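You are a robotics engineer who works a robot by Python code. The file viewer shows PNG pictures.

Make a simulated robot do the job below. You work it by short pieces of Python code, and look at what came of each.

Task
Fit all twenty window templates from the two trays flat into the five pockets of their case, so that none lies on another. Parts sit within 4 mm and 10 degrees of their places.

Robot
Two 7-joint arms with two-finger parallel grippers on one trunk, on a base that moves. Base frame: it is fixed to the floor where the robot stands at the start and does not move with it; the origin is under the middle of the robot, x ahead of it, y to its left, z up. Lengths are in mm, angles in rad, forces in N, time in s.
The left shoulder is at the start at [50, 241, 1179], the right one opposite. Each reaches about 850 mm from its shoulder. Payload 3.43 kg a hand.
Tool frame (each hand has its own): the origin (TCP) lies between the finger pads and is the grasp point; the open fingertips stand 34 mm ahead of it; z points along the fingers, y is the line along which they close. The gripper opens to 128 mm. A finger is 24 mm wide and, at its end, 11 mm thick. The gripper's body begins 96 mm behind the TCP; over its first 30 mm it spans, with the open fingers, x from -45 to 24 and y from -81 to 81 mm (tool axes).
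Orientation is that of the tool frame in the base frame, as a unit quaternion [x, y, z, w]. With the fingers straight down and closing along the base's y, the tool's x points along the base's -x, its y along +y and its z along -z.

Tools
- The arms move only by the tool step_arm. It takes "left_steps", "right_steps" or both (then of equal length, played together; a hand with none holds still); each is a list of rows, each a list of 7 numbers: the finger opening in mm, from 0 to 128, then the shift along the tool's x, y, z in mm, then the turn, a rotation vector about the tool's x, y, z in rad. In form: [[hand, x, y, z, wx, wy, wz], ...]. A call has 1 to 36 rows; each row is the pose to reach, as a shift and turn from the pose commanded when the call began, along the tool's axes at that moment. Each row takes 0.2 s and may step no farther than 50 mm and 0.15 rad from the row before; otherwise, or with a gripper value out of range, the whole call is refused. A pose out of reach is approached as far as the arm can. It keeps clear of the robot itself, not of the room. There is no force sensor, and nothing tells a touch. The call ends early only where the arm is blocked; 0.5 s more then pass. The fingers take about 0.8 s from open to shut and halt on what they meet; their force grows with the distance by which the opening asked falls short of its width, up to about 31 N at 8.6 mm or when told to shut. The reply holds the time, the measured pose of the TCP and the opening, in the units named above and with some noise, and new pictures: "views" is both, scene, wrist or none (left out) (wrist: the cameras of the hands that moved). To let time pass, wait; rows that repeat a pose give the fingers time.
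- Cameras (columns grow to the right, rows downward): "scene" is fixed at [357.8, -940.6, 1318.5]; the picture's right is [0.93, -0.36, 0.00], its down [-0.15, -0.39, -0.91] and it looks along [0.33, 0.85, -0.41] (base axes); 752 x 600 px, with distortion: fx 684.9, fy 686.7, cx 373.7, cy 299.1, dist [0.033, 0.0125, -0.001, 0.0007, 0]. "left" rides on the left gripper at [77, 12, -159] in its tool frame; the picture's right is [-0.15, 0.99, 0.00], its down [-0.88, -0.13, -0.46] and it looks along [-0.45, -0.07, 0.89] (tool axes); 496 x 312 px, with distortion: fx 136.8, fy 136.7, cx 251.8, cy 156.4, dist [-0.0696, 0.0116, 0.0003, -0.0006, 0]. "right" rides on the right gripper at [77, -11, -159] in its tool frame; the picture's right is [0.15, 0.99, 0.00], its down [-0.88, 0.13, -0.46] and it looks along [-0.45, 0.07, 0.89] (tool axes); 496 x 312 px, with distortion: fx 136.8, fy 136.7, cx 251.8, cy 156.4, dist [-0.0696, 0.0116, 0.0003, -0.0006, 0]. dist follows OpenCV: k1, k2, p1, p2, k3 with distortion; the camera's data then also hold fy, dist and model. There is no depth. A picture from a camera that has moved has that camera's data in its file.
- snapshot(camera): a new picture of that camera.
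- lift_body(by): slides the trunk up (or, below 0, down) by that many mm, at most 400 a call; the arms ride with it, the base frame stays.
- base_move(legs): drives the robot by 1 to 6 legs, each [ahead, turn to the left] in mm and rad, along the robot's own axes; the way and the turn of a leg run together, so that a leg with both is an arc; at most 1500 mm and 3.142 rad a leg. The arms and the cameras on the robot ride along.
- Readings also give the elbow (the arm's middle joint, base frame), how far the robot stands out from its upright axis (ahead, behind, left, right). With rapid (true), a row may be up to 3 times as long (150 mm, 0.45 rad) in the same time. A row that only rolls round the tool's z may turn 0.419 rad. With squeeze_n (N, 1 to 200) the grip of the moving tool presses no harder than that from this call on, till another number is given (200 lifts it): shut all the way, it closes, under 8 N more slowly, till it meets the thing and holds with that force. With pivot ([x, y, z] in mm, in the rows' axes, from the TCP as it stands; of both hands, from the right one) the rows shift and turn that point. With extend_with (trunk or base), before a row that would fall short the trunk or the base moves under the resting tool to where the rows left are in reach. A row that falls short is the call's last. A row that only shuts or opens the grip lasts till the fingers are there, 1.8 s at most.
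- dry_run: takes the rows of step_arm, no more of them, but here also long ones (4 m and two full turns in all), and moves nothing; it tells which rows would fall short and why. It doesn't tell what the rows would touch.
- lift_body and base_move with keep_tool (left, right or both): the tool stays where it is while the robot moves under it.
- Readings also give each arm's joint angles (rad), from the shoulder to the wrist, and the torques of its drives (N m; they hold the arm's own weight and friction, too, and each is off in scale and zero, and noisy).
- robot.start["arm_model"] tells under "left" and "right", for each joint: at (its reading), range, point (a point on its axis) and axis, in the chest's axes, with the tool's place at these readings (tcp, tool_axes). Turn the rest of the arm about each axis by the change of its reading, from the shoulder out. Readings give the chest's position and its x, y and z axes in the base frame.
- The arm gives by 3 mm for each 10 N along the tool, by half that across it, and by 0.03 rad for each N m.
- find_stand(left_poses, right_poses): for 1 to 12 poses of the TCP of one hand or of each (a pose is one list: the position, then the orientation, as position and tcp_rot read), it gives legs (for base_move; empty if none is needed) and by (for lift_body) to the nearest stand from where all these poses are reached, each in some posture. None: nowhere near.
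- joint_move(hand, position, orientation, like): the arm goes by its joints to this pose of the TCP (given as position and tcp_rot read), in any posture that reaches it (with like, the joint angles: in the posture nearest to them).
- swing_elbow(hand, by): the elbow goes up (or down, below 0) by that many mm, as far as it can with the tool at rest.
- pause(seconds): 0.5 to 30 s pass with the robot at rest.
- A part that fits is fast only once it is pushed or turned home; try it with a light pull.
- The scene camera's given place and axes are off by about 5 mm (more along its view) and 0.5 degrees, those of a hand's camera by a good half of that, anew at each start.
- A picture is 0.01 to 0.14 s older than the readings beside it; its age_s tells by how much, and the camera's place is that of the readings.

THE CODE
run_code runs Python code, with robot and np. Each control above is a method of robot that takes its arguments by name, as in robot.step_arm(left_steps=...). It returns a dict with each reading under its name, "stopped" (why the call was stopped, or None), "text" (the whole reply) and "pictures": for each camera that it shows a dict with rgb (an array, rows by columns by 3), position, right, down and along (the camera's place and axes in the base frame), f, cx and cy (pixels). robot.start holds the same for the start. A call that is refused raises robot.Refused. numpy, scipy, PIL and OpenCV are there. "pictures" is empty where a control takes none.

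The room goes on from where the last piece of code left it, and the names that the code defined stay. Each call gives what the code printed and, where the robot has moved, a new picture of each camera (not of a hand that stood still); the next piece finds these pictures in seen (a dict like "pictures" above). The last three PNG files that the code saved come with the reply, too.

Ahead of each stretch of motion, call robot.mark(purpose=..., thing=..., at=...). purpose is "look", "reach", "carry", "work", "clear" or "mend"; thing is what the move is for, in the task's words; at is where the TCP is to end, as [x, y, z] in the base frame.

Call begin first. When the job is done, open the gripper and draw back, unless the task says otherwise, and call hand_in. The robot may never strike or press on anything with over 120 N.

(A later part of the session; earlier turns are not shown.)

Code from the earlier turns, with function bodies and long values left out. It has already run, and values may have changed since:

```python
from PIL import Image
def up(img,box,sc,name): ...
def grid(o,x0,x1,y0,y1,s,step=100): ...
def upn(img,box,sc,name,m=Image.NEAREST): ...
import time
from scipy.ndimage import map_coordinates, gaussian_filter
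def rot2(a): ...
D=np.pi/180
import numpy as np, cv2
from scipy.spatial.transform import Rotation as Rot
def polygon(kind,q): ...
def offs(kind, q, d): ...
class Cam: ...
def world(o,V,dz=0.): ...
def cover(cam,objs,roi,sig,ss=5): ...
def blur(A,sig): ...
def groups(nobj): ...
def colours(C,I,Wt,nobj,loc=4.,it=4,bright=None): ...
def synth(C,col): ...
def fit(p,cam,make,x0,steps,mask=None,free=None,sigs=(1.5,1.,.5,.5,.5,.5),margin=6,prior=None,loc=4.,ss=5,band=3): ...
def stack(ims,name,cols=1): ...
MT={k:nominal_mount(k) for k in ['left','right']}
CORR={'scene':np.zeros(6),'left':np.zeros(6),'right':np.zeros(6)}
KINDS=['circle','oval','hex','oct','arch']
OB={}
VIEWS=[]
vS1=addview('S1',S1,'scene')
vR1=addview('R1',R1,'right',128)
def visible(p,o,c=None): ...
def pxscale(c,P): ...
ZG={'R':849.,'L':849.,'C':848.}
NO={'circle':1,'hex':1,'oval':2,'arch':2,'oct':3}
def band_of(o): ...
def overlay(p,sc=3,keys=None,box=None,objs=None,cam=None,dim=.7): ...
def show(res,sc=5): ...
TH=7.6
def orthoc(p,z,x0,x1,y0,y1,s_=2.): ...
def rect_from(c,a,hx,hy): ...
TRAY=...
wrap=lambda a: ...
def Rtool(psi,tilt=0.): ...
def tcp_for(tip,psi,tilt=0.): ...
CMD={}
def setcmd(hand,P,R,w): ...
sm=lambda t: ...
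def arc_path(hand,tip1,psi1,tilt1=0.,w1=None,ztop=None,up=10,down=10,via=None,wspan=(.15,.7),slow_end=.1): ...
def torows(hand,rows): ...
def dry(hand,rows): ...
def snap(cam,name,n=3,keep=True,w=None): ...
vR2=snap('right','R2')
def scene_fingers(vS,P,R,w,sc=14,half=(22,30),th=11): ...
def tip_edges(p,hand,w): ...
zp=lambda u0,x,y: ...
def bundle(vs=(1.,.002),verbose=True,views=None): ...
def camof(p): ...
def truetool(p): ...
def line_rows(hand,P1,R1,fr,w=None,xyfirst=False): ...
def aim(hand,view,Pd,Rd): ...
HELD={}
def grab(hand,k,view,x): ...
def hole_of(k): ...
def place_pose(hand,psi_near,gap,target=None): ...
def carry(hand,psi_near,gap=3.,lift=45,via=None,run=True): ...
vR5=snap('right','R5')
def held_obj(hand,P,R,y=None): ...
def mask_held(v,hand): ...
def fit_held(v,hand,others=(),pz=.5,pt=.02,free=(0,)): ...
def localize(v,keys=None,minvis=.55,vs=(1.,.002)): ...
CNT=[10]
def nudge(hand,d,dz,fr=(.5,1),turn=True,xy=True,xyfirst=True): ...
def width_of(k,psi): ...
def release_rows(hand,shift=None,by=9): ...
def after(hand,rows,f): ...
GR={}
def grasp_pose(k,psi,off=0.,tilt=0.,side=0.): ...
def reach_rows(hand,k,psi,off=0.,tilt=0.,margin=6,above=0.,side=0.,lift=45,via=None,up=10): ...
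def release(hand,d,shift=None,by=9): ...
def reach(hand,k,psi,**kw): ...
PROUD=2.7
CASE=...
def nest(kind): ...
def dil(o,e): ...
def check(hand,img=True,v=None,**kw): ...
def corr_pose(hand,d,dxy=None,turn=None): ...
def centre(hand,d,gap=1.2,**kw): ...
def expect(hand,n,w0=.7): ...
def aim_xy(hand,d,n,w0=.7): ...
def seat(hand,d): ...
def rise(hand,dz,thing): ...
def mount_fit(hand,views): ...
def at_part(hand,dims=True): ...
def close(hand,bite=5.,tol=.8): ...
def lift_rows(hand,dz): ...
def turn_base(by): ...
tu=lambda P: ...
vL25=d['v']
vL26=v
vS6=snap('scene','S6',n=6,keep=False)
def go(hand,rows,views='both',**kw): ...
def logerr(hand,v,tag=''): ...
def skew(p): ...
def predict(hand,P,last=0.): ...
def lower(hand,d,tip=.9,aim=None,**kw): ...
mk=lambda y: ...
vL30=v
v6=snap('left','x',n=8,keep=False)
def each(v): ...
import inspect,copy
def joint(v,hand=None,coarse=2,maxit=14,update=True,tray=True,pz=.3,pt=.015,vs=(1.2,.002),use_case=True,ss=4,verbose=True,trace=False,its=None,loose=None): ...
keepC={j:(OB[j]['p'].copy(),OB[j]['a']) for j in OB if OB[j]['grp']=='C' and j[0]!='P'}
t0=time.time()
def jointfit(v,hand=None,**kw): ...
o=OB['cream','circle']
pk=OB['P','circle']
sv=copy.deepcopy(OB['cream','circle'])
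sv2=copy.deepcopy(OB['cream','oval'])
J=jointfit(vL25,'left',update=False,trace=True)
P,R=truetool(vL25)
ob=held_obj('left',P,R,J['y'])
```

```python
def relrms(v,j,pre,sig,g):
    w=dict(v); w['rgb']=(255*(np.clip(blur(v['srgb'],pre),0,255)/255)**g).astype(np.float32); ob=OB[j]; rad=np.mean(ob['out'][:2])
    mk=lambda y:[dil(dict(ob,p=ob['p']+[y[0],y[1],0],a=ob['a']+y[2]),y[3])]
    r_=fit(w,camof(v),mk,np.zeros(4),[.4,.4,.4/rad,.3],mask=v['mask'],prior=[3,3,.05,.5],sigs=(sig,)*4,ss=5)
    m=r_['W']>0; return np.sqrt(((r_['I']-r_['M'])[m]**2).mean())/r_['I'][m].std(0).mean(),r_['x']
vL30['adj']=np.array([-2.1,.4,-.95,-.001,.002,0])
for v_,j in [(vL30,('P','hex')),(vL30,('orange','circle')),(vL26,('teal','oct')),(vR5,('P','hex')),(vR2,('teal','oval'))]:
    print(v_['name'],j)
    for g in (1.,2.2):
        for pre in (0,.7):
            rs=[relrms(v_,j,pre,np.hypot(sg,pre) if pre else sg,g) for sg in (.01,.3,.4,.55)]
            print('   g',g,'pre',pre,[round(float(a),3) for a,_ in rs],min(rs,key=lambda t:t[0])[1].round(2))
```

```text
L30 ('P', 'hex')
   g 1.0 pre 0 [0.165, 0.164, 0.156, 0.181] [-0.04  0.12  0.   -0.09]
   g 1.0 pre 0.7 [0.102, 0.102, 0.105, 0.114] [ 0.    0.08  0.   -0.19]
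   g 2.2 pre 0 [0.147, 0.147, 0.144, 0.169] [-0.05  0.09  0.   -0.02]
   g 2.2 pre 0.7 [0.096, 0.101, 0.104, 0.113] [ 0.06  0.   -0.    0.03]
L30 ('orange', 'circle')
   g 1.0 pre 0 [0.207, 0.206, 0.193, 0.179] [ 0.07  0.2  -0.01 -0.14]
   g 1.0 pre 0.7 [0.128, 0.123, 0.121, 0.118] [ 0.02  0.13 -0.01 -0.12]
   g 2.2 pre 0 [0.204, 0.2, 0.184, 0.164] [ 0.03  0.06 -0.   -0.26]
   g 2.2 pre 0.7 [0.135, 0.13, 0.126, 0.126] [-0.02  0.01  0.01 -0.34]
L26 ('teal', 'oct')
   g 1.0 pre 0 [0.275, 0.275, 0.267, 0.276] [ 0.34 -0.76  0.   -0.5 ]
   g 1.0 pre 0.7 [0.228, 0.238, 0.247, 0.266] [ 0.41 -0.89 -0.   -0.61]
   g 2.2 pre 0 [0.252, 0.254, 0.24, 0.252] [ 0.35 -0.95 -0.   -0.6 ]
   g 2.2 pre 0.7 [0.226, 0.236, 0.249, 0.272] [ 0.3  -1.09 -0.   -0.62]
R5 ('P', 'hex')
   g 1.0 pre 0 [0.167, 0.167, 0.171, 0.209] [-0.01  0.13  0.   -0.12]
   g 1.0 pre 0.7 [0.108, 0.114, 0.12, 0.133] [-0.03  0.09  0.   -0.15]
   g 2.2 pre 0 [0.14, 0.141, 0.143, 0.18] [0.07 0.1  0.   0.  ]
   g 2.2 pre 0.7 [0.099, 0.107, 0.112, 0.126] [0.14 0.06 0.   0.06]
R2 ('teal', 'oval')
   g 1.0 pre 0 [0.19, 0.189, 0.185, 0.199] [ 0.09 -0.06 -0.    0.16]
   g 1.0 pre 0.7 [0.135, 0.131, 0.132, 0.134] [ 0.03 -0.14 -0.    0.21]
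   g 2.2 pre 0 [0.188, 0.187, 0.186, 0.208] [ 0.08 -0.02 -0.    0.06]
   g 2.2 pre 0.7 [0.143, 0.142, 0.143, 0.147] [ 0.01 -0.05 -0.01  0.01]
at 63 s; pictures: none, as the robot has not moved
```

```python
S0B=.3
def joint(v,hand=None,maxit=9,update=True,tray=True,pz=.3,pt=.015,vs=(1.,.002),use_case=True,ss=4,verbose=True,trace=False,its=None,loose=None,tol=.05):
    cam0=v['cam']; v.setdefault('adj',np.zeros(6)); hk=HELD[hand]['k'] if hand in HELD else None
    fm=v.get('fmask',v['mask']); img=v['rgb']; Hh,Ww=img.shape[:2]; mt=Cam(MT[cam0],CORR[cam0]) if cam0!='scene' else None
    istgt=lambda g:bool(hk) and g[0]==('P',hk[1]) and np.linalg.norm(truetool(v)[0][:2]-OB[g[0]]['p'][:2])<30
    G=[nest(kd) for kd in KINDS]+([[j] for j,o in OB.items() if o['grp']!='C' and not o.get('held')] if tray else [])
    G=[g for g in G if visible(v,OB[g[0]])>(.3 if g[0][0]=='P' else .6) or istgt(g)]; T=[istgt(g) for g in G]
    if use_case and np.linalg.norm(camof(v).C[:2]-CASE['p'][:2])<300: G.append(['case']); T.append(False)
    get=lambda j:CASE if j=='case' else OB[j]
    idx={}; n=12
    for g in G:
        for j in g:
            if not(j[0]=='P' and len(g)>1): idx[j]=n; n+=4
    x=np.zeros(n); x[:6]=v['adj']; pr=np.zeros(n); pr[:6]=[vs[0]]*3+[vs[1]]*3
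    pr[6:12]=[2,2,pz,.1 if hk and hk[1]!='circle' else 1e-4,pt,.25]; stp=np.zeros(n); stp[:6]=[.4,.4,.6,.002,.002,.004]
    rh=np.mean(OB[hk]['out'][:2]) if hk else 50; stp[6:12]=[.4,.4,1,.4/rh,1/rh,.3]
    for j,i in idx.items():
        o=get(j); pr[i:i+4]=[*o['sd'],.25]; rad=np.mean(o['out'][:2]); stp[i:i+4]=[.4,.4,.4/rad,.3]
        if loose and j in loose: pr[i:i+3]=[1.5,1.5,1.5/rad]
        if o['kind']=='circle': pr[i+2]=1e-4
    def build(g,x,tgt,xp=None):
        c=Cam(v,CORR[cam0]+x[:6]); objs=[]
        for j in g:
            o=get(j)
            if j in idx: i=idx[j]; objs.append(dil(dict(o,p=o['p']+[x[i],x[i+1],0],a=o['a']+x[i+2]),x[i+3]))
            else:  # a covered pocket only lends its look: in the derivatives it moves with its ring
                i=idx[g[1]]; objs.append(o if xp is None else dict(o,p=o['p']+[x[i]-xp[i],x[i+1]-xp[i+1],0]))
        if len(g)>1 and objs[-1].get('inn') is not None:
            o=objs[-1]; objs.append(dict(o,out=o['inn'],inn=None,p=o['p']-[0,0,TH],t=.01,layer=-1,proud=0))
        if tgt:
            Rt_=c.R.T@mt.R; objs.append(dil(held_obj(hand,c.C-Rt_@mt.C,Rt_,x[6:11]),x[11]))
        return c,objs
    out={}; k3=np.ones((3,3),np.uint8)
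    for it in range(maxit):
        sig=(1.4,1.)[it] if it<2 else .75; Hs=np.diag(1/pr**2); gs=-x/pr**2; ex=np.sqrt(sig**2-S0B**2); Ib=blur(img,ex)
        for g,tgt in zip(G,T):
            c,objs=build(g,x,tgt)
            uv=c.proj(np.vstack([world(o,polygon(o['kind'],o['out']),dz) for o in objs for dz in (0,-o['t'])]))
            a=np.maximum(np.floor(uv.min(0))-6,0).astype(int); b=np.minimum(np.ceil(uv.max(0))+6,[Ww,Hh]).astype(int)
            if g==['case'] and cam0!='scene': b[1]=min(b[1],215)
            roi=(a[0],a[1],b[0]-a[0],b[1]-a[1])
            if min(roi[2:])<8: continue
            sl=(slice(a[1],b[1]),slice(a[0],b[0])); I=Ib[sl]; C=cover(c,objs,roi,sig,ss); A=C@groups(len(objs)); E=np.zeros(I.shape[:2],np.uint8)
            for i in range(len(objs)):
                for m in (A[...,1+2*i],A[...,1+2*i]+A[...,2+2*i]): E|=cv2.morphologyEx((m>.5).astype(np.uint8),cv2.MORPH_GRADIENT,k3)
            nb=4 if it<2 else 3; W0=cv2.dilate(E,cv2.getStructuringElement(cv2.MORPH_ELLIPSE,(2*nb-1,2*nb-1))).astype(np.float32)
            W0*=1-cv2.dilate((fm if tgt else v['mask'])[sl].astype(np.uint8),k3)
            if cam0!='scene': yy,xx=np.mgrid[sl]; W0*=(np.hypot(xx-v['cx'],yy-v['cy'])<225)&(yy>1)
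            if W0.sum()<30: continue
            Wt=W0
            for rep in range(2):
                col=colours(C,I,Wt,len(objs),4. if it>1 else 7.); r=I-synth(C,col); e=np.linalg.norm(r,axis=-1)
                Wt=(W0/(1+(e/max(3.5*np.median(e[W0>0]),40 if it<3 else 22))**2)).astype(np.float32)
            ps=list(range(6,12)) if tgt and len(g)==1 else list(range(6))+(list(range(6,12)) if tgt else [])+[idx[j]+q_ for j in g if j in idx for q_ in range(4)]
            ps=[q_ for q_ in ps if pr[q_]>2e-4]; sel=W0>0; J=[]; Cs=C[sel]; dv=np.stack([d_[sel] for d_ in col[1]],1)
            for q_ in ps:
                dx=np.zeros(n); dx[q_]=stp[q_]
                dC=(cover(*build(g,x+dx,tgt,x),roi,sig,ss)-cover(*build(g,x-dx,tgt,x),roi,sig,ss))[sel]/(2*stp[q_])
                J.append((dC@col[0]+np.einsum('nk,nkc->nc',dC[:,col[2]],dv)).ravel())
            J=np.array(J,float).T; X=Cs.astype(float); w1=Wt[sel][:,None]; J3=J.reshape(len(X),-1)
            Jp=(J3-.7*X@np.linalg.solve((X*w1).T@X+3*np.eye(X.shape[1]),(X*w1).T@J3)).reshape(J.shape)
            w=np.repeat(Wt[sel],3); rr=r[sel].ravel(); var=(w*rr*rr).sum()/w.sum()*(120 if g==['case'] else 60)
            Hg=(J*w[:,None]).T@Jp/var; Hs[np.ix_(ps,ps)]+=(Hg+Hg.T)/2; gs[ps]+=(J*w[:,None]).T@rr/var
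            out[g[0]]=dict(I=I,M=I-r,W=Wt)
        dx=np.linalg.solve(Hs,gs); x=x+dx; mx=np.abs(dx/stp*.4).max()
        if trace: print(it,(x[:6]*[1,1,1,1e3,1e3,1e3]).round(2),round(mx,3))
        if it>2 and mx<tol: break
    cov=np.linalg.inv(Hs); sd=np.sqrt(np.diag(cov)); v['adj']=x[:6].copy(); mv={}
    for j,i in idx.items():
        o=get(j)
        if np.abs(x[i:i+2]).max()>.3 or abs(x[i+2])>.008: mv[j]=(x[i:i+3]*[1,1,1e3]).round(2).tolist()
        if update and j!='case' and j[0]!='P':
            o['p']=o['p']+[x[i],x[i+1],0]; o['a']+=x[i+2]; o['sd']=np.maximum(sd[i:i+3],[.3,.3,.3/np.mean(o['out'][:2])])
    if verbose: print(f"  {v['name']}: {len(G)} groups adj",(x[:6]*[1,1,1,1e3,1e3,1e3]).round(1),'sd',sd[:3].round(2),'its',it+1,'last',round(mx,2),'moved',mv)
    return dict(x=x,y=x[6:12],out=out,idx=idx,sd=sd)
for j in [('cream','arch'),('cream','oct'),('cream','oval'),('cream','circle')]: OB[j]['sd']=np.array([.8,.8,.012])
for a0 in (np.zeros(6),np.array([-3,1,-1.5,0,0,0])):
    t0=time.time(); vL30['adj']=a0; J=joint(vL30,trace=True,update=False); i=J['idx']['cream','circle']; print(time.time()-t0,truetool(vL30)[0].round(2),OB['cream','circle']['p'][:2]+J['x'][i:i+2])
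```

```text
0 [-0.87  0.31 -0.69 -1.02  0.79  0.03] 0.865
1 [-1.45  0.49 -0.93 -0.84  1.34  0.37] 0.587
2 [-1.79  0.56 -1.04 -0.52  1.84  0.41] 0.341
3 [-1.87  0.56 -1.03 -0.17  1.81  0.12] 0.136
4 [-2.01  0.57 -0.99 -0.14  1.97 -0.02] 0.144
5 [-2.02  0.58 -0.99 -0.17  1.97  0.05] 0.051
6 [-2.01  0.61 -1.04  0.05  1.96  0.03] 0.08
7 [-2.05  0.63 -1.05  0.05  2.05  0.02] 0.049
  L30: 9 groups adj [-2.1  0.6 -1.   0.   2.   0. ] sd [0.06 0.07 0.05] its 8 last 0.05 moved {}
16.58142876625061 [765.41 304.22 891.69] [766.13475071 305.24256992]
0 [-2.54  0.67 -1.51 -0.87  1.05  0.34] 0.655
1 [-2.33  0.67 -1.36 -0.46  1.8   0.22] 0.313
2 [-2.25  0.78 -1.24  0.27  2.04  0.05] 0.237
3 [-2.13  0.8  -1.16  0.75  2.03 -0.11] 0.171
4 [-2.12  0.83 -1.11  0.91  2.17 -0.09] 0.125
5 [-2.1   0.85 -1.1   0.83  2.22 -0.21] 0.081
6 [-2.09  0.78 -1.12  0.65  2.23 -0.29] 0.097
7 [-2.1   0.72 -1.12  0.43  2.21 -0.24] 0.065
8 [-2.07  0.7  -1.13  0.47  2.16 -0.17] 0.058
  L30: 9 groups adj [-2.1  0.7 -1.1  0.5  2.2 -0.2] sd [0.06 0.06 0.05] its 9 last 0.06 moved {('cream', 'oval'): [0.2, -0.34, -5.56], ('cream', 'oct'): [-0.08, -0.43, 0.67], ('orange', 'circle'): [-0.06, 0.34, 0.0]}
13.498008489608765 [765.37 304.23 891.76] [766.10258405 305.27635717]
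at 63 s; pictures: none, as the robot has not moved
```

```python
J=joint(vL30); logerr('left',vL30); c=CMD['left']
go('left',line_rows('left',c['P'],c['R'],[1],w=115)+line_rows('left',c['P'],c['R'],[1],w=111.5))
def ring5(v,k,x0=None,**kw):
    o=OB[k]; oth=[OB[j] for j in nest(k[1]) if j!=k]
    mk=lambda y:[dict(o,p=np.array(y[:3]),R=Rot.from_rotvec([y[3],y[4],0]).as_matrix(),a=o['a']+y[5],layer=1,t=3)]+oth
    rad=np.mean(o['out'][:2])
    return fit(v,camof(v),mk,np.r_[o['p'],0,0,0] if x0 is None else x0,[.4,.4,.6,.5/rad,.5/rad,.4/rad],mask=v['mask'],prior=[2,2,3,.08,.08,.001 if o['kind']=='circle' else .05],free=[0],sigs=(1.4,1,.7,.4,.4,.4,.4,.4),**kw)
CNT[0]+=1; v=snap('left','L%d'%CNT[0],keep=False); OB['cream','circle']['sd']=np.array([3,3,.1]); J=joint(v,update=False); P,R=truetool(v); print(P)
rb=ring5(v,('cream','circle'),x0=[766.1,305.4,857,-.03,0,0]); print(rb['x'].round(3)); stack([show(rb,4)],'b.png')
up(robot.snapshot(camera='scene')['pictures']['scene']['rgb'],(300,215,400,265),12,'a.png')
```

```text
L30: 9 groups adj [-2.   0.7 -1.1  0.1  1.9 -0.1] sd [0.06 0.06 0.05] its 8 last 0.05 moved {('cream', 'oval'): [0.22, -0.43, -2.34], ('cream', 'oct'): [-0.06, -0.34, 0.74], ('teal', 'circle'): [0.03, -0.38, 0.0]}
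  true-cmd [-2.73  0.32  1.03] [0.4 1.7 6. ]
t 64.2 rows 2 w 112.1 stopped None | tcp [764.5 304.3 890.6] err [-3.61  0.34 -0.11] rot err [-2.1  0.1 -2.7] read-cam [ 1.4 -1.1  1.1]
  q [1.337, 1.082, -1.436, 1.782, 1.45, -1.522, 1.164] elbow [631.0, 572.4, 1147.0] chest [213.1, 217.2, 1179.7]
  torques [15.47, 1.35, 4.26, 0.36, 0.04, -0.22, 0.02]
  L31: 9 groups adj [-0.3  1.1 -0.3  0.4  2.9 -0.6] sd [0.07 0.06 0.05] its 6 last 0.05 moved {('cream', 'circle'): [0.04, 0.63, 0.0]}
[765.37654149 304.32439762 891.39643593]
[765.643 306.04  859.487  -0.061  -0.004  -0.   ]
at 64 s; pictures: scene, left, b.png, a.png
```

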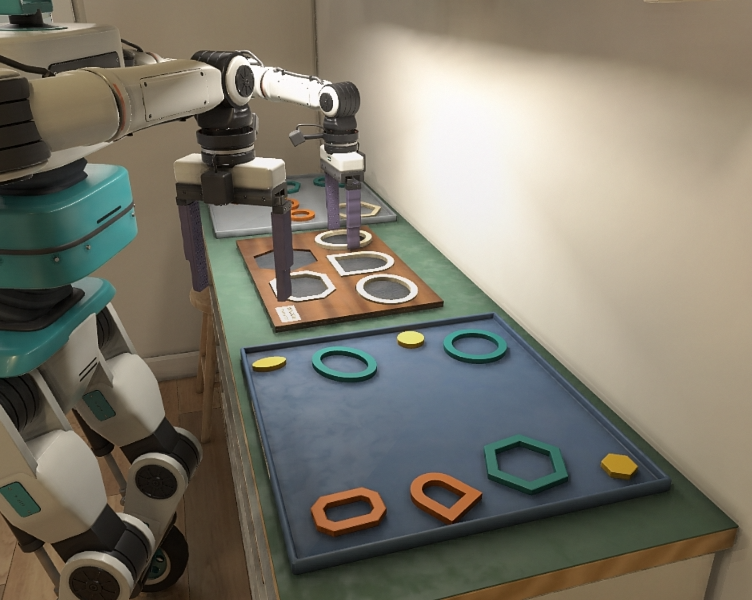

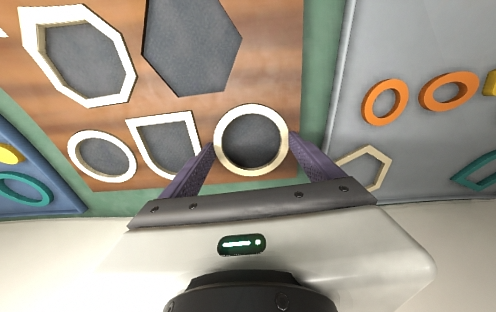

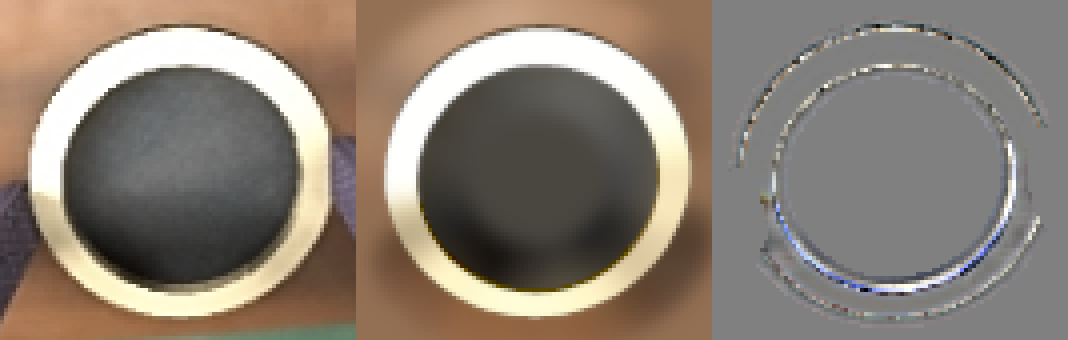

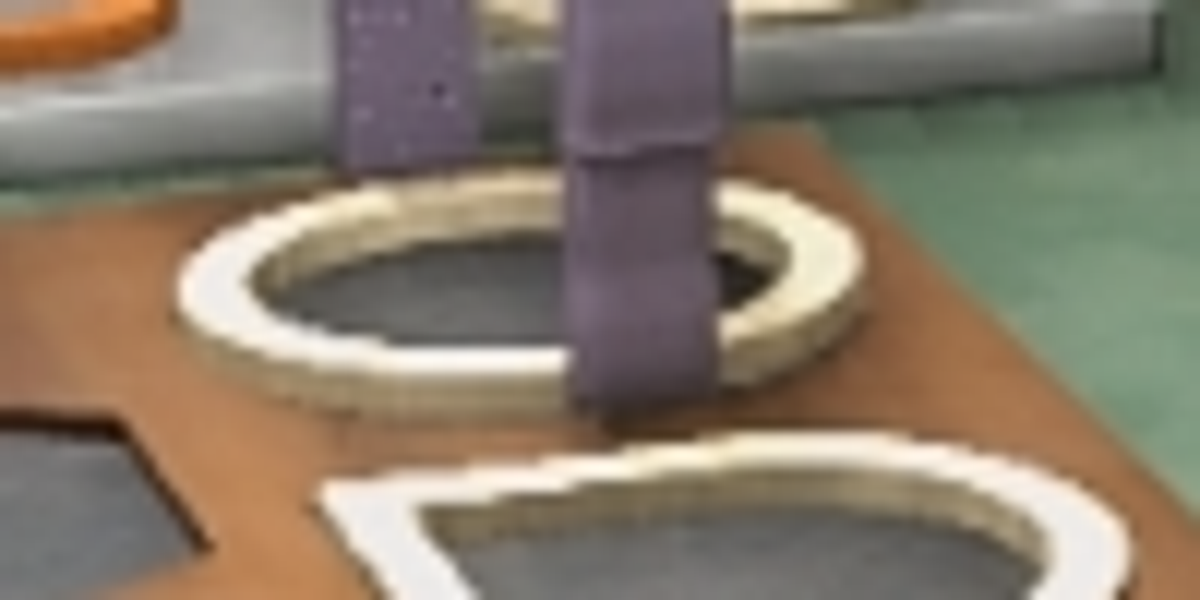

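```python
def radial(v,o,q,inward=False,n=360):
    c=camof(v); t=np.arange(n)*2*np.pi/n; N=np.c_[np.cos(t),np.sin(t)]; X=world(o,N*q); uv,nn,sc=None,None,None
    uv=c.proj(X); m=(c.proj(world(o,N*(q+.1)))-uv)/.1
    s_=np.arange(-3.5,3.51,.05); Q=uv[:,None]+s_[None,:,None]*m[:,None]
    pr=map_coordinates(v['rgb'][...,0],[Q[...,1],Q[...,0]],order=3); k_=20
    g=np.abs(pr[:,2*k_:]-pr[:,:-2*k_]); e=s_[k_:-k_][g.argmax(1)]
    ok=v['mask'][np.clip(np.round(uv[:,1]).astype(int),0,v['mask'].shape[0]-1),np.clip(np.round(uv[:,0]).astype(int),0,v['mask'].shape[1]-1)]==0
    A=np.c_[np.ones(n),np.cos(t),np.sin(t),np.cos(2*t),np.sin(2*t),np.cos(3*t),np.sin(3*t)]; e=e-A@np.linalg.lstsq(A[ok],e[ok],rcond=None)[0]; e=np.clip(e,-1,1)*ok
    F=np.abs(np.fft.rfft(e))*2/ok.sum(); i=np.argsort(-F[:70])[:5]; return [(int(a),round(float(F[a]),2)) for a in i]
ring=dict(OB['cream','circle'])
print('ring outer',radial(vL30,ring,57.4),'inner',radial(vL30,ring,46.15))
for p in (vR5,vR1,vS1): print('pocket',p['name'],radial(p,OB['P','circle'],58.9))
print('teal',radial(vR2,OB['teal','circle'],44.9),radial(vS1,OB['teal','circle'],44.9),'orange',radial(vL30,OB['orange','circle'],32.5))
upn(vS1['srgb'],(435,320,520,372),17,'a.png',Image.BICUBIC)
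upn(vS6['srgb'],(308,222,380,258),20,'b.png',Image.BICUBIC)
```

```text
ring outer [(17, 0.09), (13, 0.09), (6, 0.07), (10, 0.06), (5, 0.06)] inner [(5, 0.21), (4, 0.19), (9, 0.17), (6, 0.11), (8, 0.07)]
pocket R5 [(9, 0.09), (16, 0.09), (8, 0.08), (17, 0.08), (14, 0.07)]
pocket R1 [(4, 0.25), (13, 0.23), (17, 0.22), (15, 0.17), (31, 0.16)]
pocket S1 [(4, 0.51), (9, 0.23), (14, 0.22), (10, 0.22), (28, 0.21)]
teal [(4, 0.46), (5, 0.32), (7, 0.23), (43, 0.14), (6, 0.14)] [(6, 0.52), (4, 0.27), (18, 0.24), (5, 0.22), (7, 0.21)] orange [(24, 0.06), (14, 0.06), (16, 0.06), (9, 0.06), (21, 0.05)]
at 64 s; pictures: a.png, b.png
```

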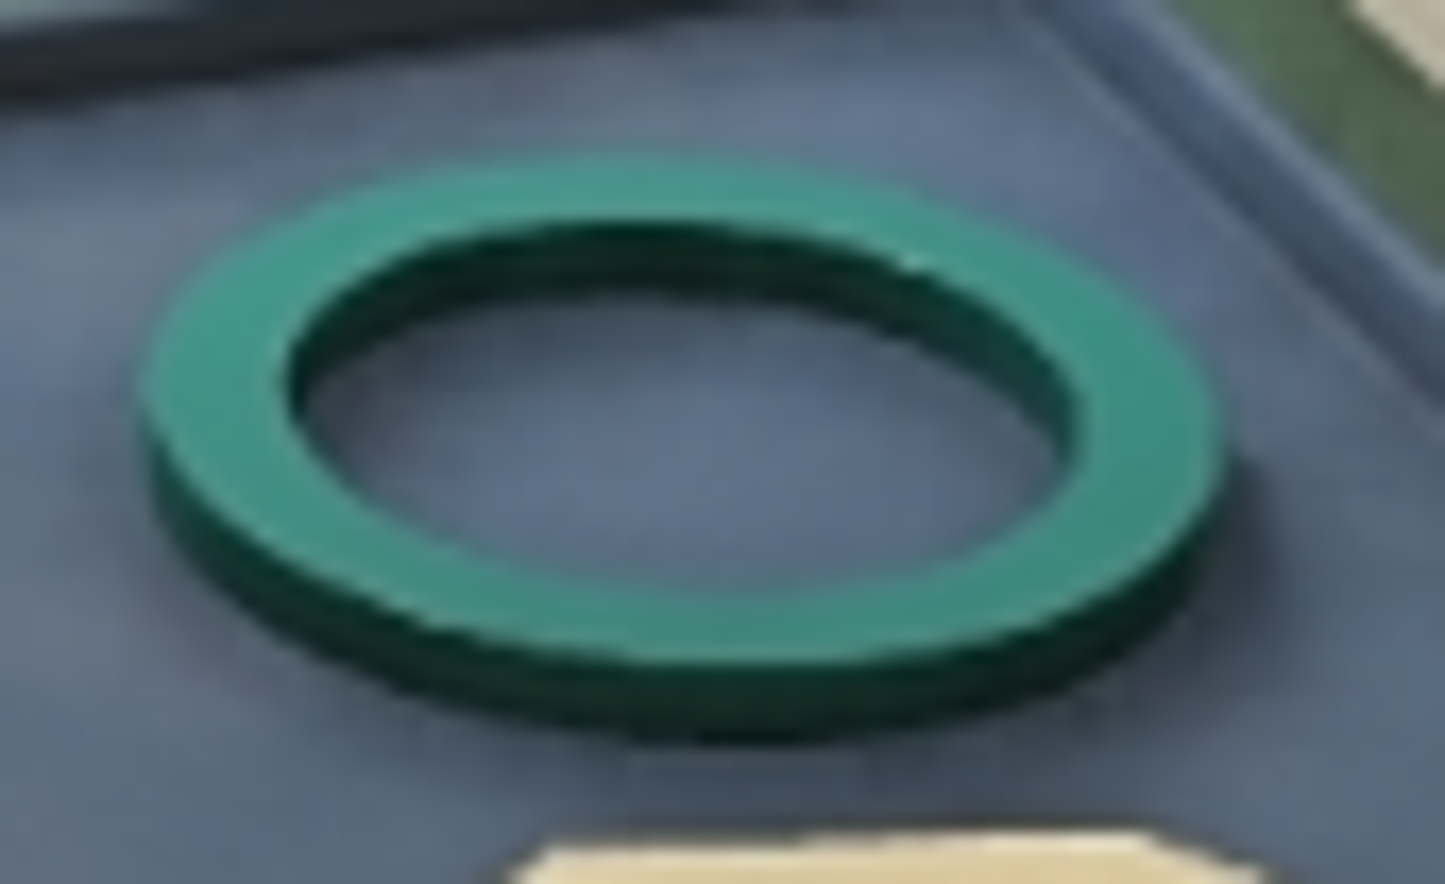

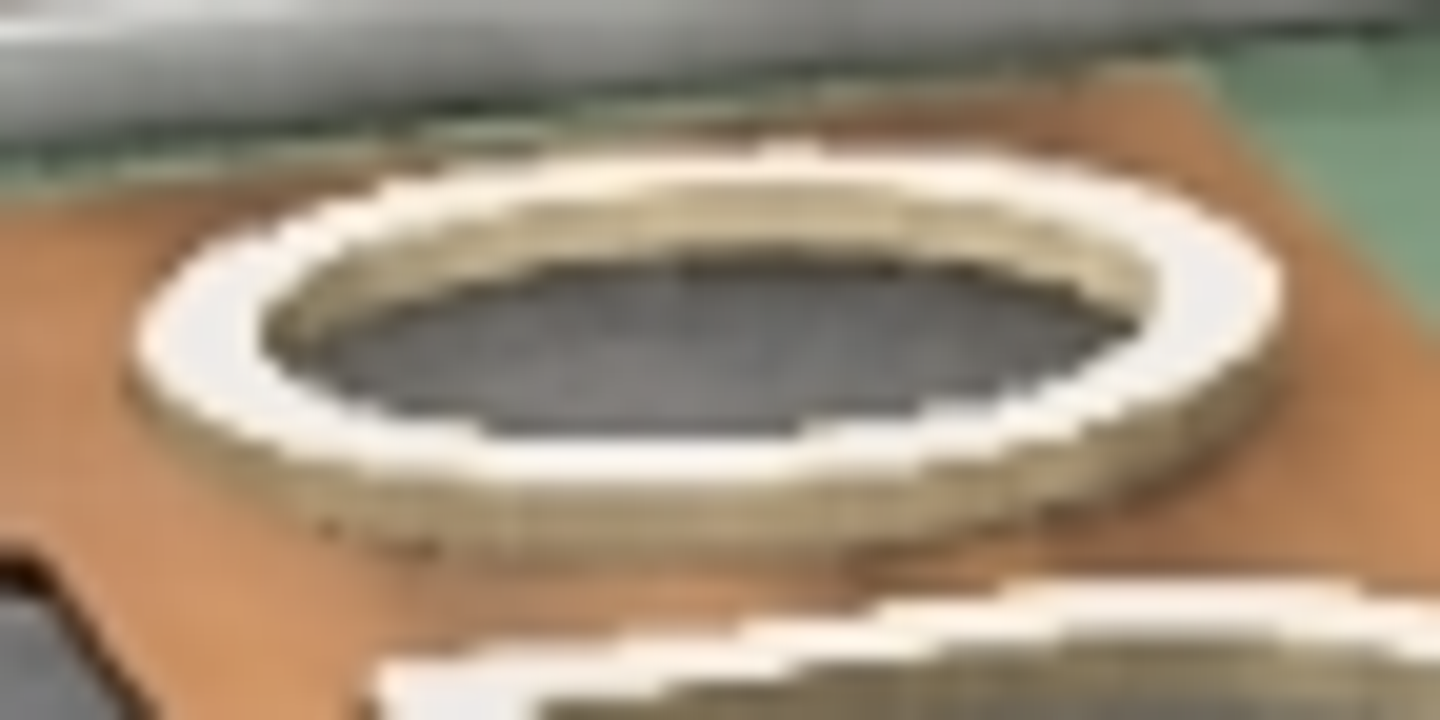

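```python
c=CMD['left']; go('left',line_rows('left',c['P'],c['R'],[1],w=121))
def look_ring(hand,k,x0):
    CNT[0]+=1; v=snap(hand,hand[0].upper()+str(CNT[0]),keep=False); sd=OB[k]['sd']; OB[k]['sd']=np.array([3,3,.1]); J=joint(v,update=False); OB[k]['sd']=sd
    P,R=truetool(v); print('tcp',P.round(2),'tips',round((P+R@[0,0,34])[2]-ZG['C'],2)); logerr(hand,v)
    o=OB[k]; oth=[OB[j] for j in nest(k[1]) if j!=k]
    mk=lambda y:[dict(o,p=np.array(y[:3]),R=Rot.from_rotvec([y[3],y[4],0]).as_matrix(),layer=1)]+oth
    rb=fit(v,camof(v),mk,x0,[.4,.4,.6,.01,.01],mask=v['mask'],prior=[2,2,3,.08,.08],free=[0],sigs=(1.4,1,.7,.4,.4,.4,.4,.4)); print(rb['x'].round(3)); stack([show(rb,4)],'b.png')
    up(robot.snapshot(camera='scene')['pictures']['scene']['rgb'],(300,215,400,265),12,'a.png'); return v,rb
v,rb=look_ring('left',('cream','circle'),[766.1,305.4,857,-.03,0])
```

```text
t 64.8 rows 1 w 121.0 stopped None | tcp [765.9 304.4 891. ] err [-2.25  0.5   0.32] rot err [-1.8  1.   5.2] read-cam [-0.  -1.1  0.7]
  q [1.337, 1.082, -1.436, 1.782, 1.45, -1.522, 1.173] elbow [630.4, 570.5, 1144.0] chest [213.1, 217.3, 1179.7]
  torques [15.46, 1.51, 4.38, 0.37, 0.06, -0.1, 0.04]
  L32: 9 groups adj [-0.4  0.1 -0.6  0.9  2.4  0.6] sd [0.06 0.06 0.05] its 9 last 0.07 moved {('cream', 'circle'): [-0.05, 0.72, 0.0], ('orange', 'circle'): [-0.05, 0.46, 0.0], ('orange', 'oval'): [-0.03, 0.62, 2.98]}
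tcp [765.57 304.47 891.54] tips 4.96
  true-cmd [-2.58  0.56  0.82] [0.7 1.5 5.8]
[765.898 305.747 856.833  -0.008   0.01 ]
at 65 s; pictures: scene, left, b.png, a.png
```

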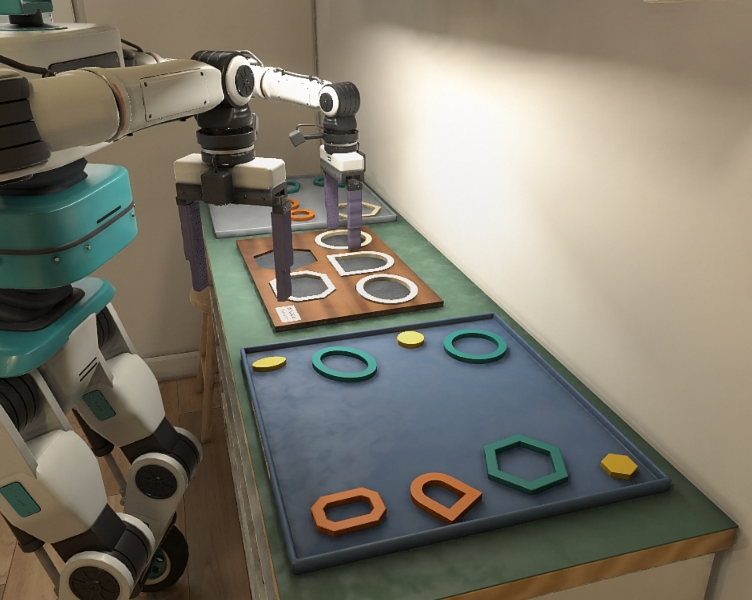

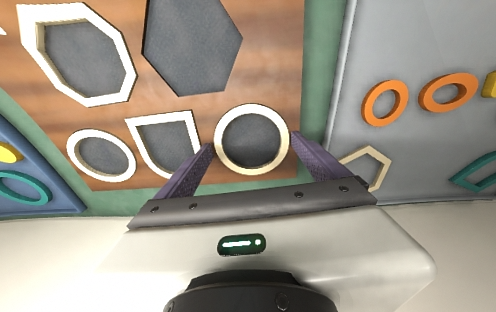

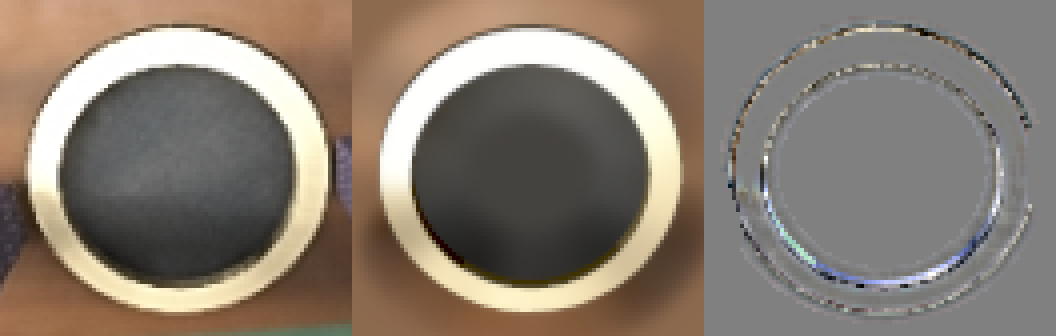

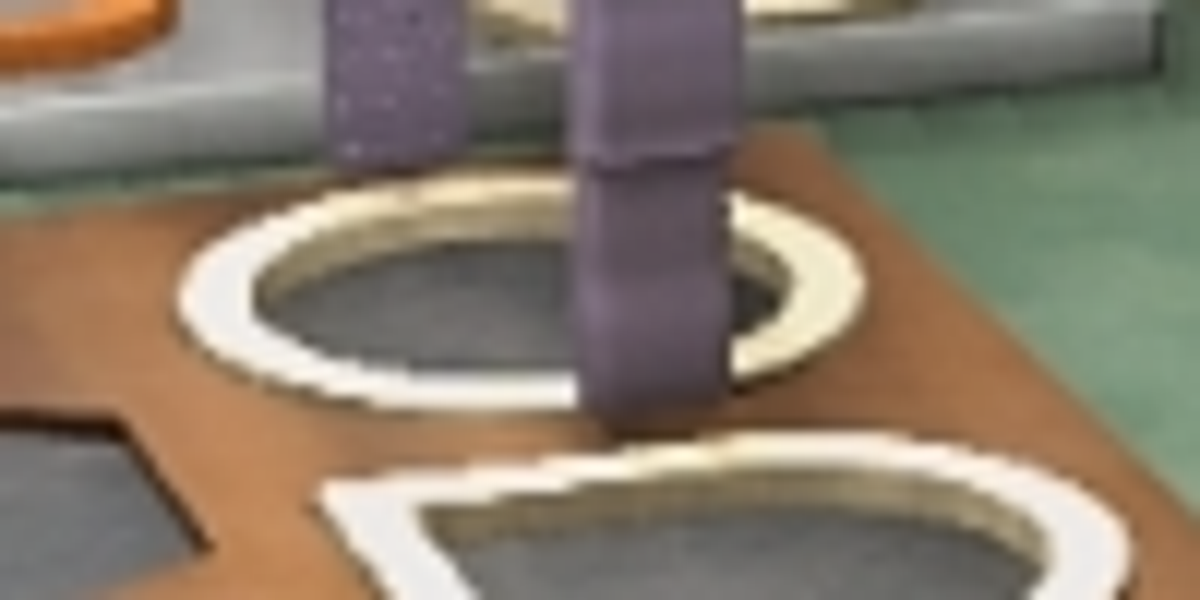

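```python
o=OB['cream','circle']; o['p']=np.array([766.1,305.75,ZG['C']+PROUD]); o['R']=None; o.pop('layer',None); o['sd']=np.array([.6,.6,.01])
J=joint(v); print(o['p']); vL32=v
OB['cream','oval']['held']=True; sv=OB['cream','oval']['grp']; OB['cream','oval']['grp']='L'; J=joint(dict(vL26),update=False,verbose=False); vL26['adj']=J['x'][:6]; OB['cream','oval'].update(held=False,grp=sv)
b3=(780,980,390,690)
def draw_top(v,z,b3,s_,polys):
    im=orthoc(v,z,*b3,s_).copy()
    for V,colr in polys: cv2.polylines(im,[np.round((np.c_[(b3[3]-V[:,1])*s_,(b3[1]-V[:,0])*s_]-.5)*16).astype(np.int32)],True,colr,1,cv2.LINE_AA,4)
    return grid(im,*b3,s_,50)
T=TRAY['L']; k=('cream','hex')
def fingers_xy(k,psi,w,off=0):
    f=np.array([np.cos(psi),np.sin(psi)]); c=np.array([-f[1],f[0]]); return [(rect_from(OB[k]['p'][:2]+off*f+sg*(w/2+5.5)*c,psi,12,5.5),(255,255,0)) for sg in (-1,1)]
pl=[(world(T,polygon('rect',T['inn']))[:,:2],(255,0,0))]+fingers_xy(k,OB[k]['a']-60*D,116)+fingers_xy(k,OB[k]['a']+60*D,116)
Image.fromarray(np.vstack([np.hstack([draw_top(vL26,857,b3,2.5,pl),draw_top(vL25,857,b3,2.5,pl)]),np.hstack([draw_top(vR5,857,b3,2.5,pl),draw_top(vL32,857,b3,2.5,pl)])])).save('a.png')
print(OB[k]['p'],OB[k]['a']/D,OB[k]['out'])
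```

```text
L32: 9 groups adj [-0.3  0.2 -0.5  1.6  2.1  0.7] sd [0.06 0.06 0.05] its 6 last 0.05 moved {('orange', 'circle'): [-0.02, 0.41, 0.0], ('orange', 'oval'): [0.02, 0.55, 4.34]}
[766.33041284 305.68459657 855.27633089]
[857.73192092 490.74737587 853.45875785] -5.387681239294113 [np.float64(53.80807441748385)]
at 65 s; pictures: a.png
```

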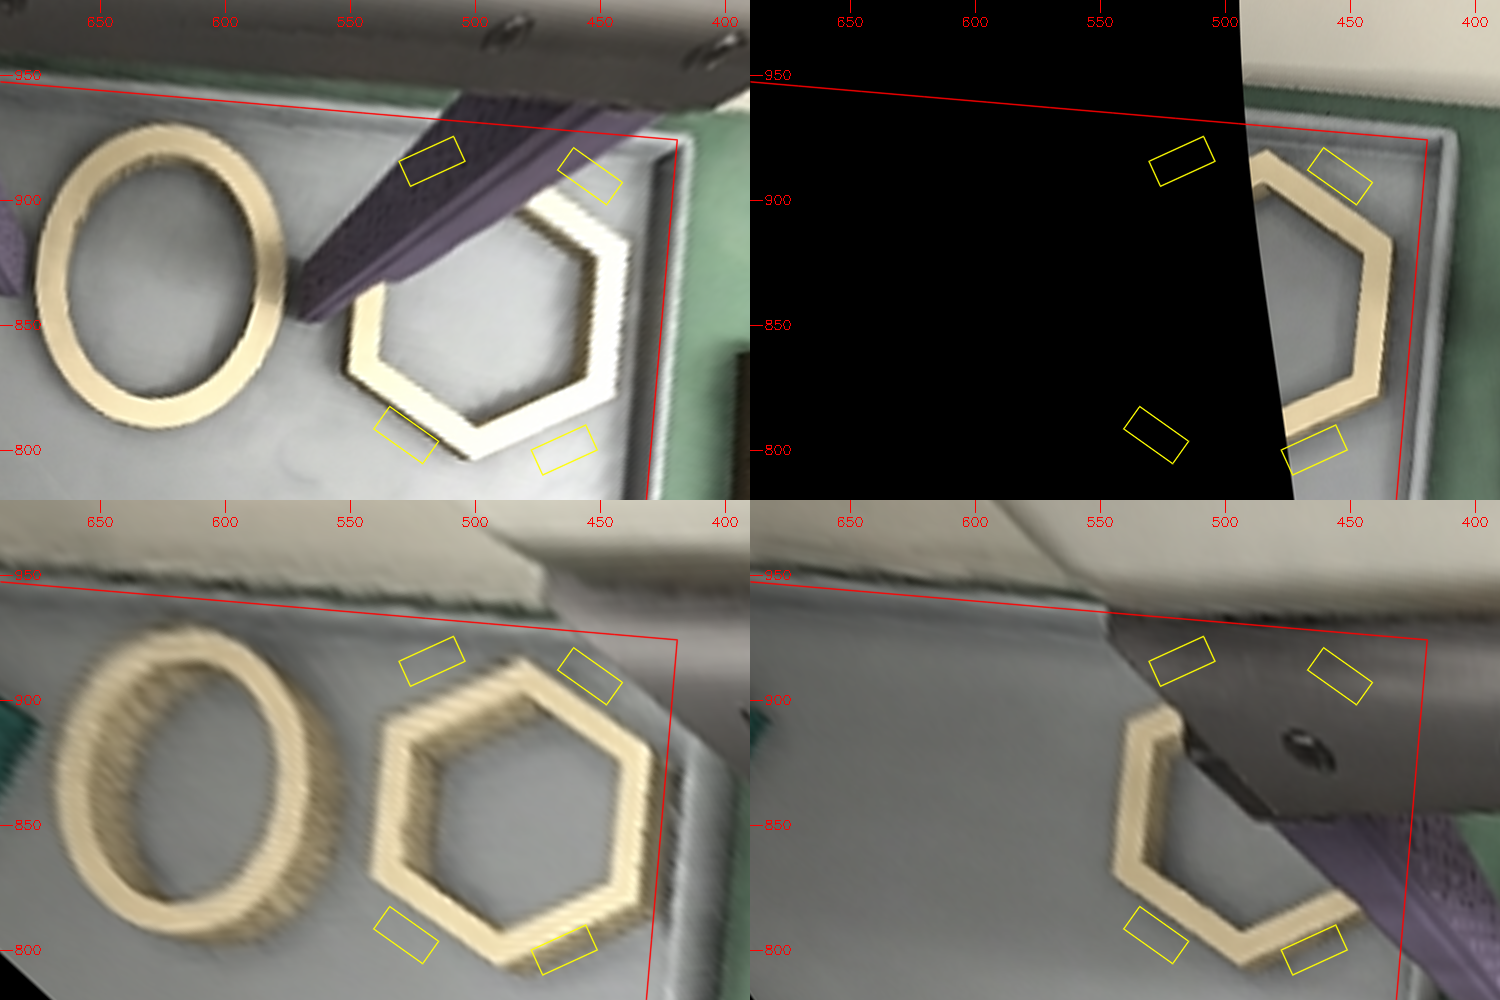

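```python
def reach_rows(hand,k,psi,off=0.,tilt=0.,margin=6,above=0.,side=0.,lift=40,via=None,up=10):
    P,R=grasp_pose(k,psi,off,tilt,side); GR[hand]=dict(k=k,psi=psi,off=off,tilt=tilt,side=side)
    return arc_path(hand,P-predict(hand,P)+R.apply([0,0,34.])+[0,0,above],psi,tilt,w1=min(128,width_of(k,psi)+2*margin),ztop=ZG['R']+lift,up=up,down=max(4,16-above),via=via,slow_end=.06)
def carry(hand,psi_near,gap=3.,lift=45,via=None,run=True,up=9):
    P,R,psi,tl=place_pose(hand,psi_near,gap); tip=P-predict(hand,P)+R.apply([0,0,34.])
    rows=arc_path(hand,tip,psi,tl,ztop=ZG['R']+lift,up=up,down=6,via=via,slow_end=.06); t=dry(hand,rows)
    if t!='every row is in reach' or not run: print(t); return None
    k=HELD[hand]['k']; robot.mark(purpose='carry',thing=f'{k[0]} {k[1]} window template',at=[float(v) for v in rows[-1][1]])
    return go(hand,rows)
def fitdims(p,k,thick=False,others=()):
    c=camof(p); o=OB[k]; no=NO[o['kind']]; J=pxscale(c,o['p']); stp=.3/np.linalg.norm(J,axis=0); m=stp.min(); rad=np.mean(o['out'][:2])
    def make(y):
        out=list(y[5:5+no])+list(o['out'][no:])
        return [dict(o,p=np.r_[y[:2],o['p'][2]],a=y[2],t=y[3],out=out,inn=None if o.get('inn') is None else offs(o['kind'],out,y[4]))]+list(others)
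    return fit(p,c,make,np.r_[o['p'][:2],o['a'],o['t'],band_of(o),o['out'][:no]],[stp[0],stp[1],stp.mean()/rad,.6,m]+[m]*no,mask=p['mask'],sigs=(.8,)+(.4,)*6,prior=[5,5,.1,2 if thick else .01,2]+[3]*no,free=[0])
k=('cream','hex'); v=reach('left',k,OB[k]['a']-60*D,margin=4.5,off=-3)
```

```text
t 68.1 rows 14 w 117.0 stopped None | tcp [856.1 493.6 884.5] err [-2.67  0.34  1.6 ] rot err [ 0.   3.3 -0.3] read-cam [-0.1  0.2  0.2]
  q [1.292, 1.3, -1.407, 1.358, 1.522, -1.454, -0.614] elbow [589.5, 624.7, 1158.2] chest [212.7, 217.4, 1182.7]
  torques [13.24, 2.52, 4.07, -0.09, 0.0, 0.01, 0.01]
  L33: 4 groups adj [-0.3  0.3 -0.7  2.8  1.6 -0.9] sd [0.14 0.13 0.11] its 9 last 0.1 moved {('orange', 'oval'): [-0.1, -0.46, -8.54], ('cream', 'hex'): [0.82, 1.27, 3.14]}
  true-cmd [-2.8   0.78  2.14] [3.  3.1 1.2]
  size [53.81] 10.32 -> [54.36] 11.51 at [-0.08 -0.06]
  to grasp (tool axes) [0.09 1.49 1.3 ] rot [-3.  -3.1 -1.2]
at 68 s; pictures: scene, left, g.png
```

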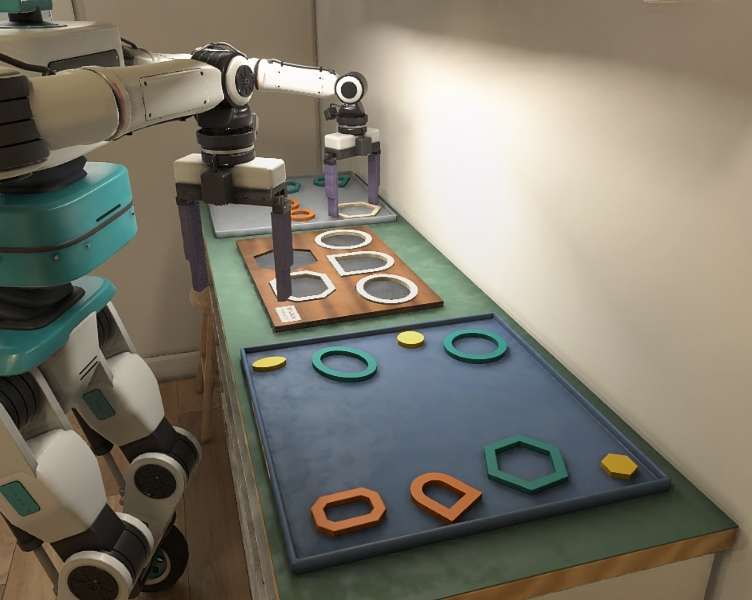

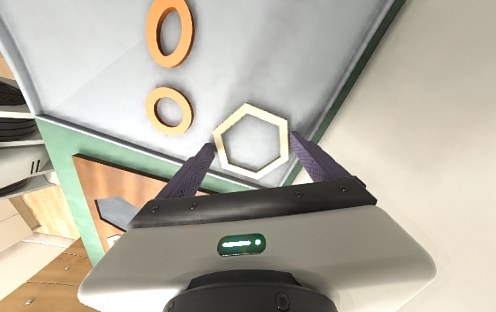

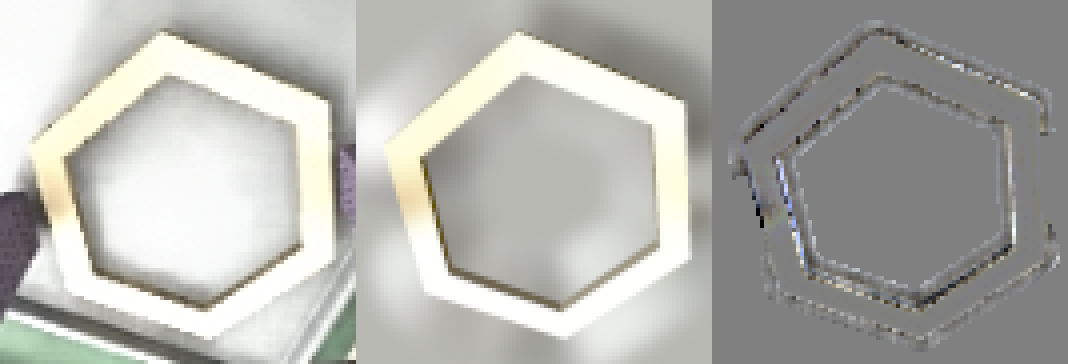

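```python
v=close('left')
carry('left',-93*D); d=check('left')
```

```text
t 69.1 rows 2 w 108.2 stopped None | tcp [857.2 493.8 882.8] err [-2.6  -0.04  0.91] rot err [-1.   4.2  2. ] read-cam [0.4 0.1 2. ]
  q [1.29, 1.297, -1.407, 1.347, 1.524, -1.452, -0.62] elbow [589.2, 625.5, 1157.0] chest [212.8, 217.4, 1182.7]
  torques [13.77, 3.09, 4.13, -0.15, 0.05, -0.11, 0.04]
  L34: 4 groups adj [ 0.2  0.4 -0.7  4.8  1.2  0.9] sd [0.13 0.15 0.1 ] its 9 last 0.08 moved {}
  true-cmd [-2.37  0.82  1.38] [4.  4.2 1.8]
in hand [-2.94 -0.21 29.79] tips below top 4.2
  width 108.6 read 108.2 part moved [-0.17 -0.01]
t 72.0 rows 13 w 108.2 stopped None | tcp [628.8 254.2 893.4] err [-4.22  1.68  1.  ] rot err [ 4.5 -0.2 -2.2] read-cam [ 1.4 -2.5 -0.1]
  q [1.337, 1.005, -1.485, 2.211, 1.405, -1.559, 0.054] elbow [637.0, 553.3, 1137.3] chest [213.7, 217.1, 1178.5]
  torques [13.28, 1.24, 3.63, 0.85, -0.1, 0.0, 0.03]
  L35: 4 groups adj [ 1.2  0.2  0.7 -2.9  1.9  1. ] sd [0.08 0.09 0.08] its 9 last 0.05 moved {('cream', 'arch'): [-0.33, 0.43, 0.31], 'case': [-0.14, 0.34, 0.79]}
  to hole [ 0.36 -0.15] (pocket [ 0.36 -0.15]) turn -0.4 mrad; bottom 3.12 over rim; tips 6.32; part tilt [ 5. -1.] slip [-0.123  0.466 -0.083  0.003  0.001 -0.053] [9s]
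  true-cmd [-2.87  0.44  0.64] [ 1.2 -1.8 -2.3]
at 72 s; pictures: scene, left, h.png
```

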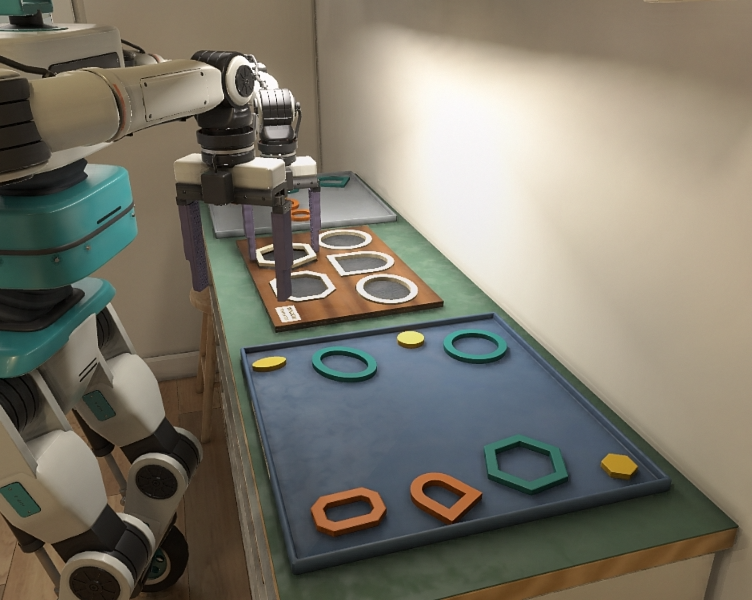

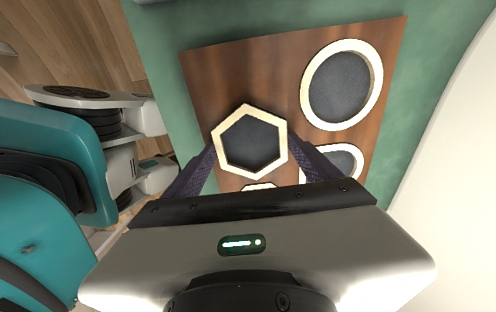

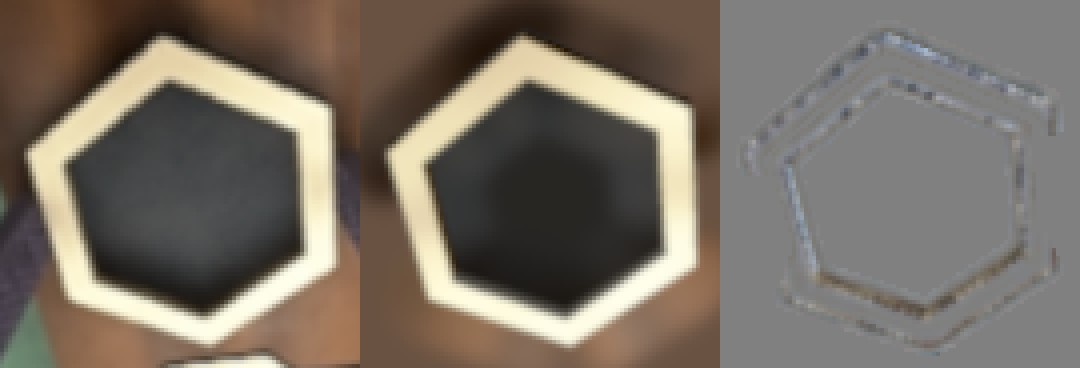

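```python
d=lower('left',d,tip=.5)
```

```text
shift [ 0.05 -0.07  0.  ] -5.8
t 72.6 rows 2 w 108.2 stopped None | tcp [630.7 253.1 887.6] err [-2.39  0.64  0.99] rot err [ 4.4 -0.6 -2. ] read-cam [ 1.  -1.1 -0.4]
  q [1.325, 1.004, -1.492, 2.203, 1.388, -1.548, 0.049] elbow [643.3, 553.7, 1137.4] chest [213.8, 217.1, 1178.5]
  torques [13.61, 0.63, 3.9, 0.89, -0.02, -0.01, 0.03]
  L36: 4 groups adj [ 0.7  0.1  0.5 -0.6 -0.2 -1.3] sd [0.08 0.09 0.08] its 9 last 0.1 moved {'case': [-0.17, 0.32, 0.49]}
  to hole [-0.66  0.17] (pocket [-0.66  0.17]) turn 0.3 mrad; bottom -2.72 over rim; tips 0.53; part tilt [2. 0.] slip [-0.13   0.411 -0.087  0.001  0.001 -0.102] [8s]
  true-cmd [-1.79  0.12  0.61] [ 4.   0.2 -0.9]
at 73 s; pictures: scene, left, h.png
```

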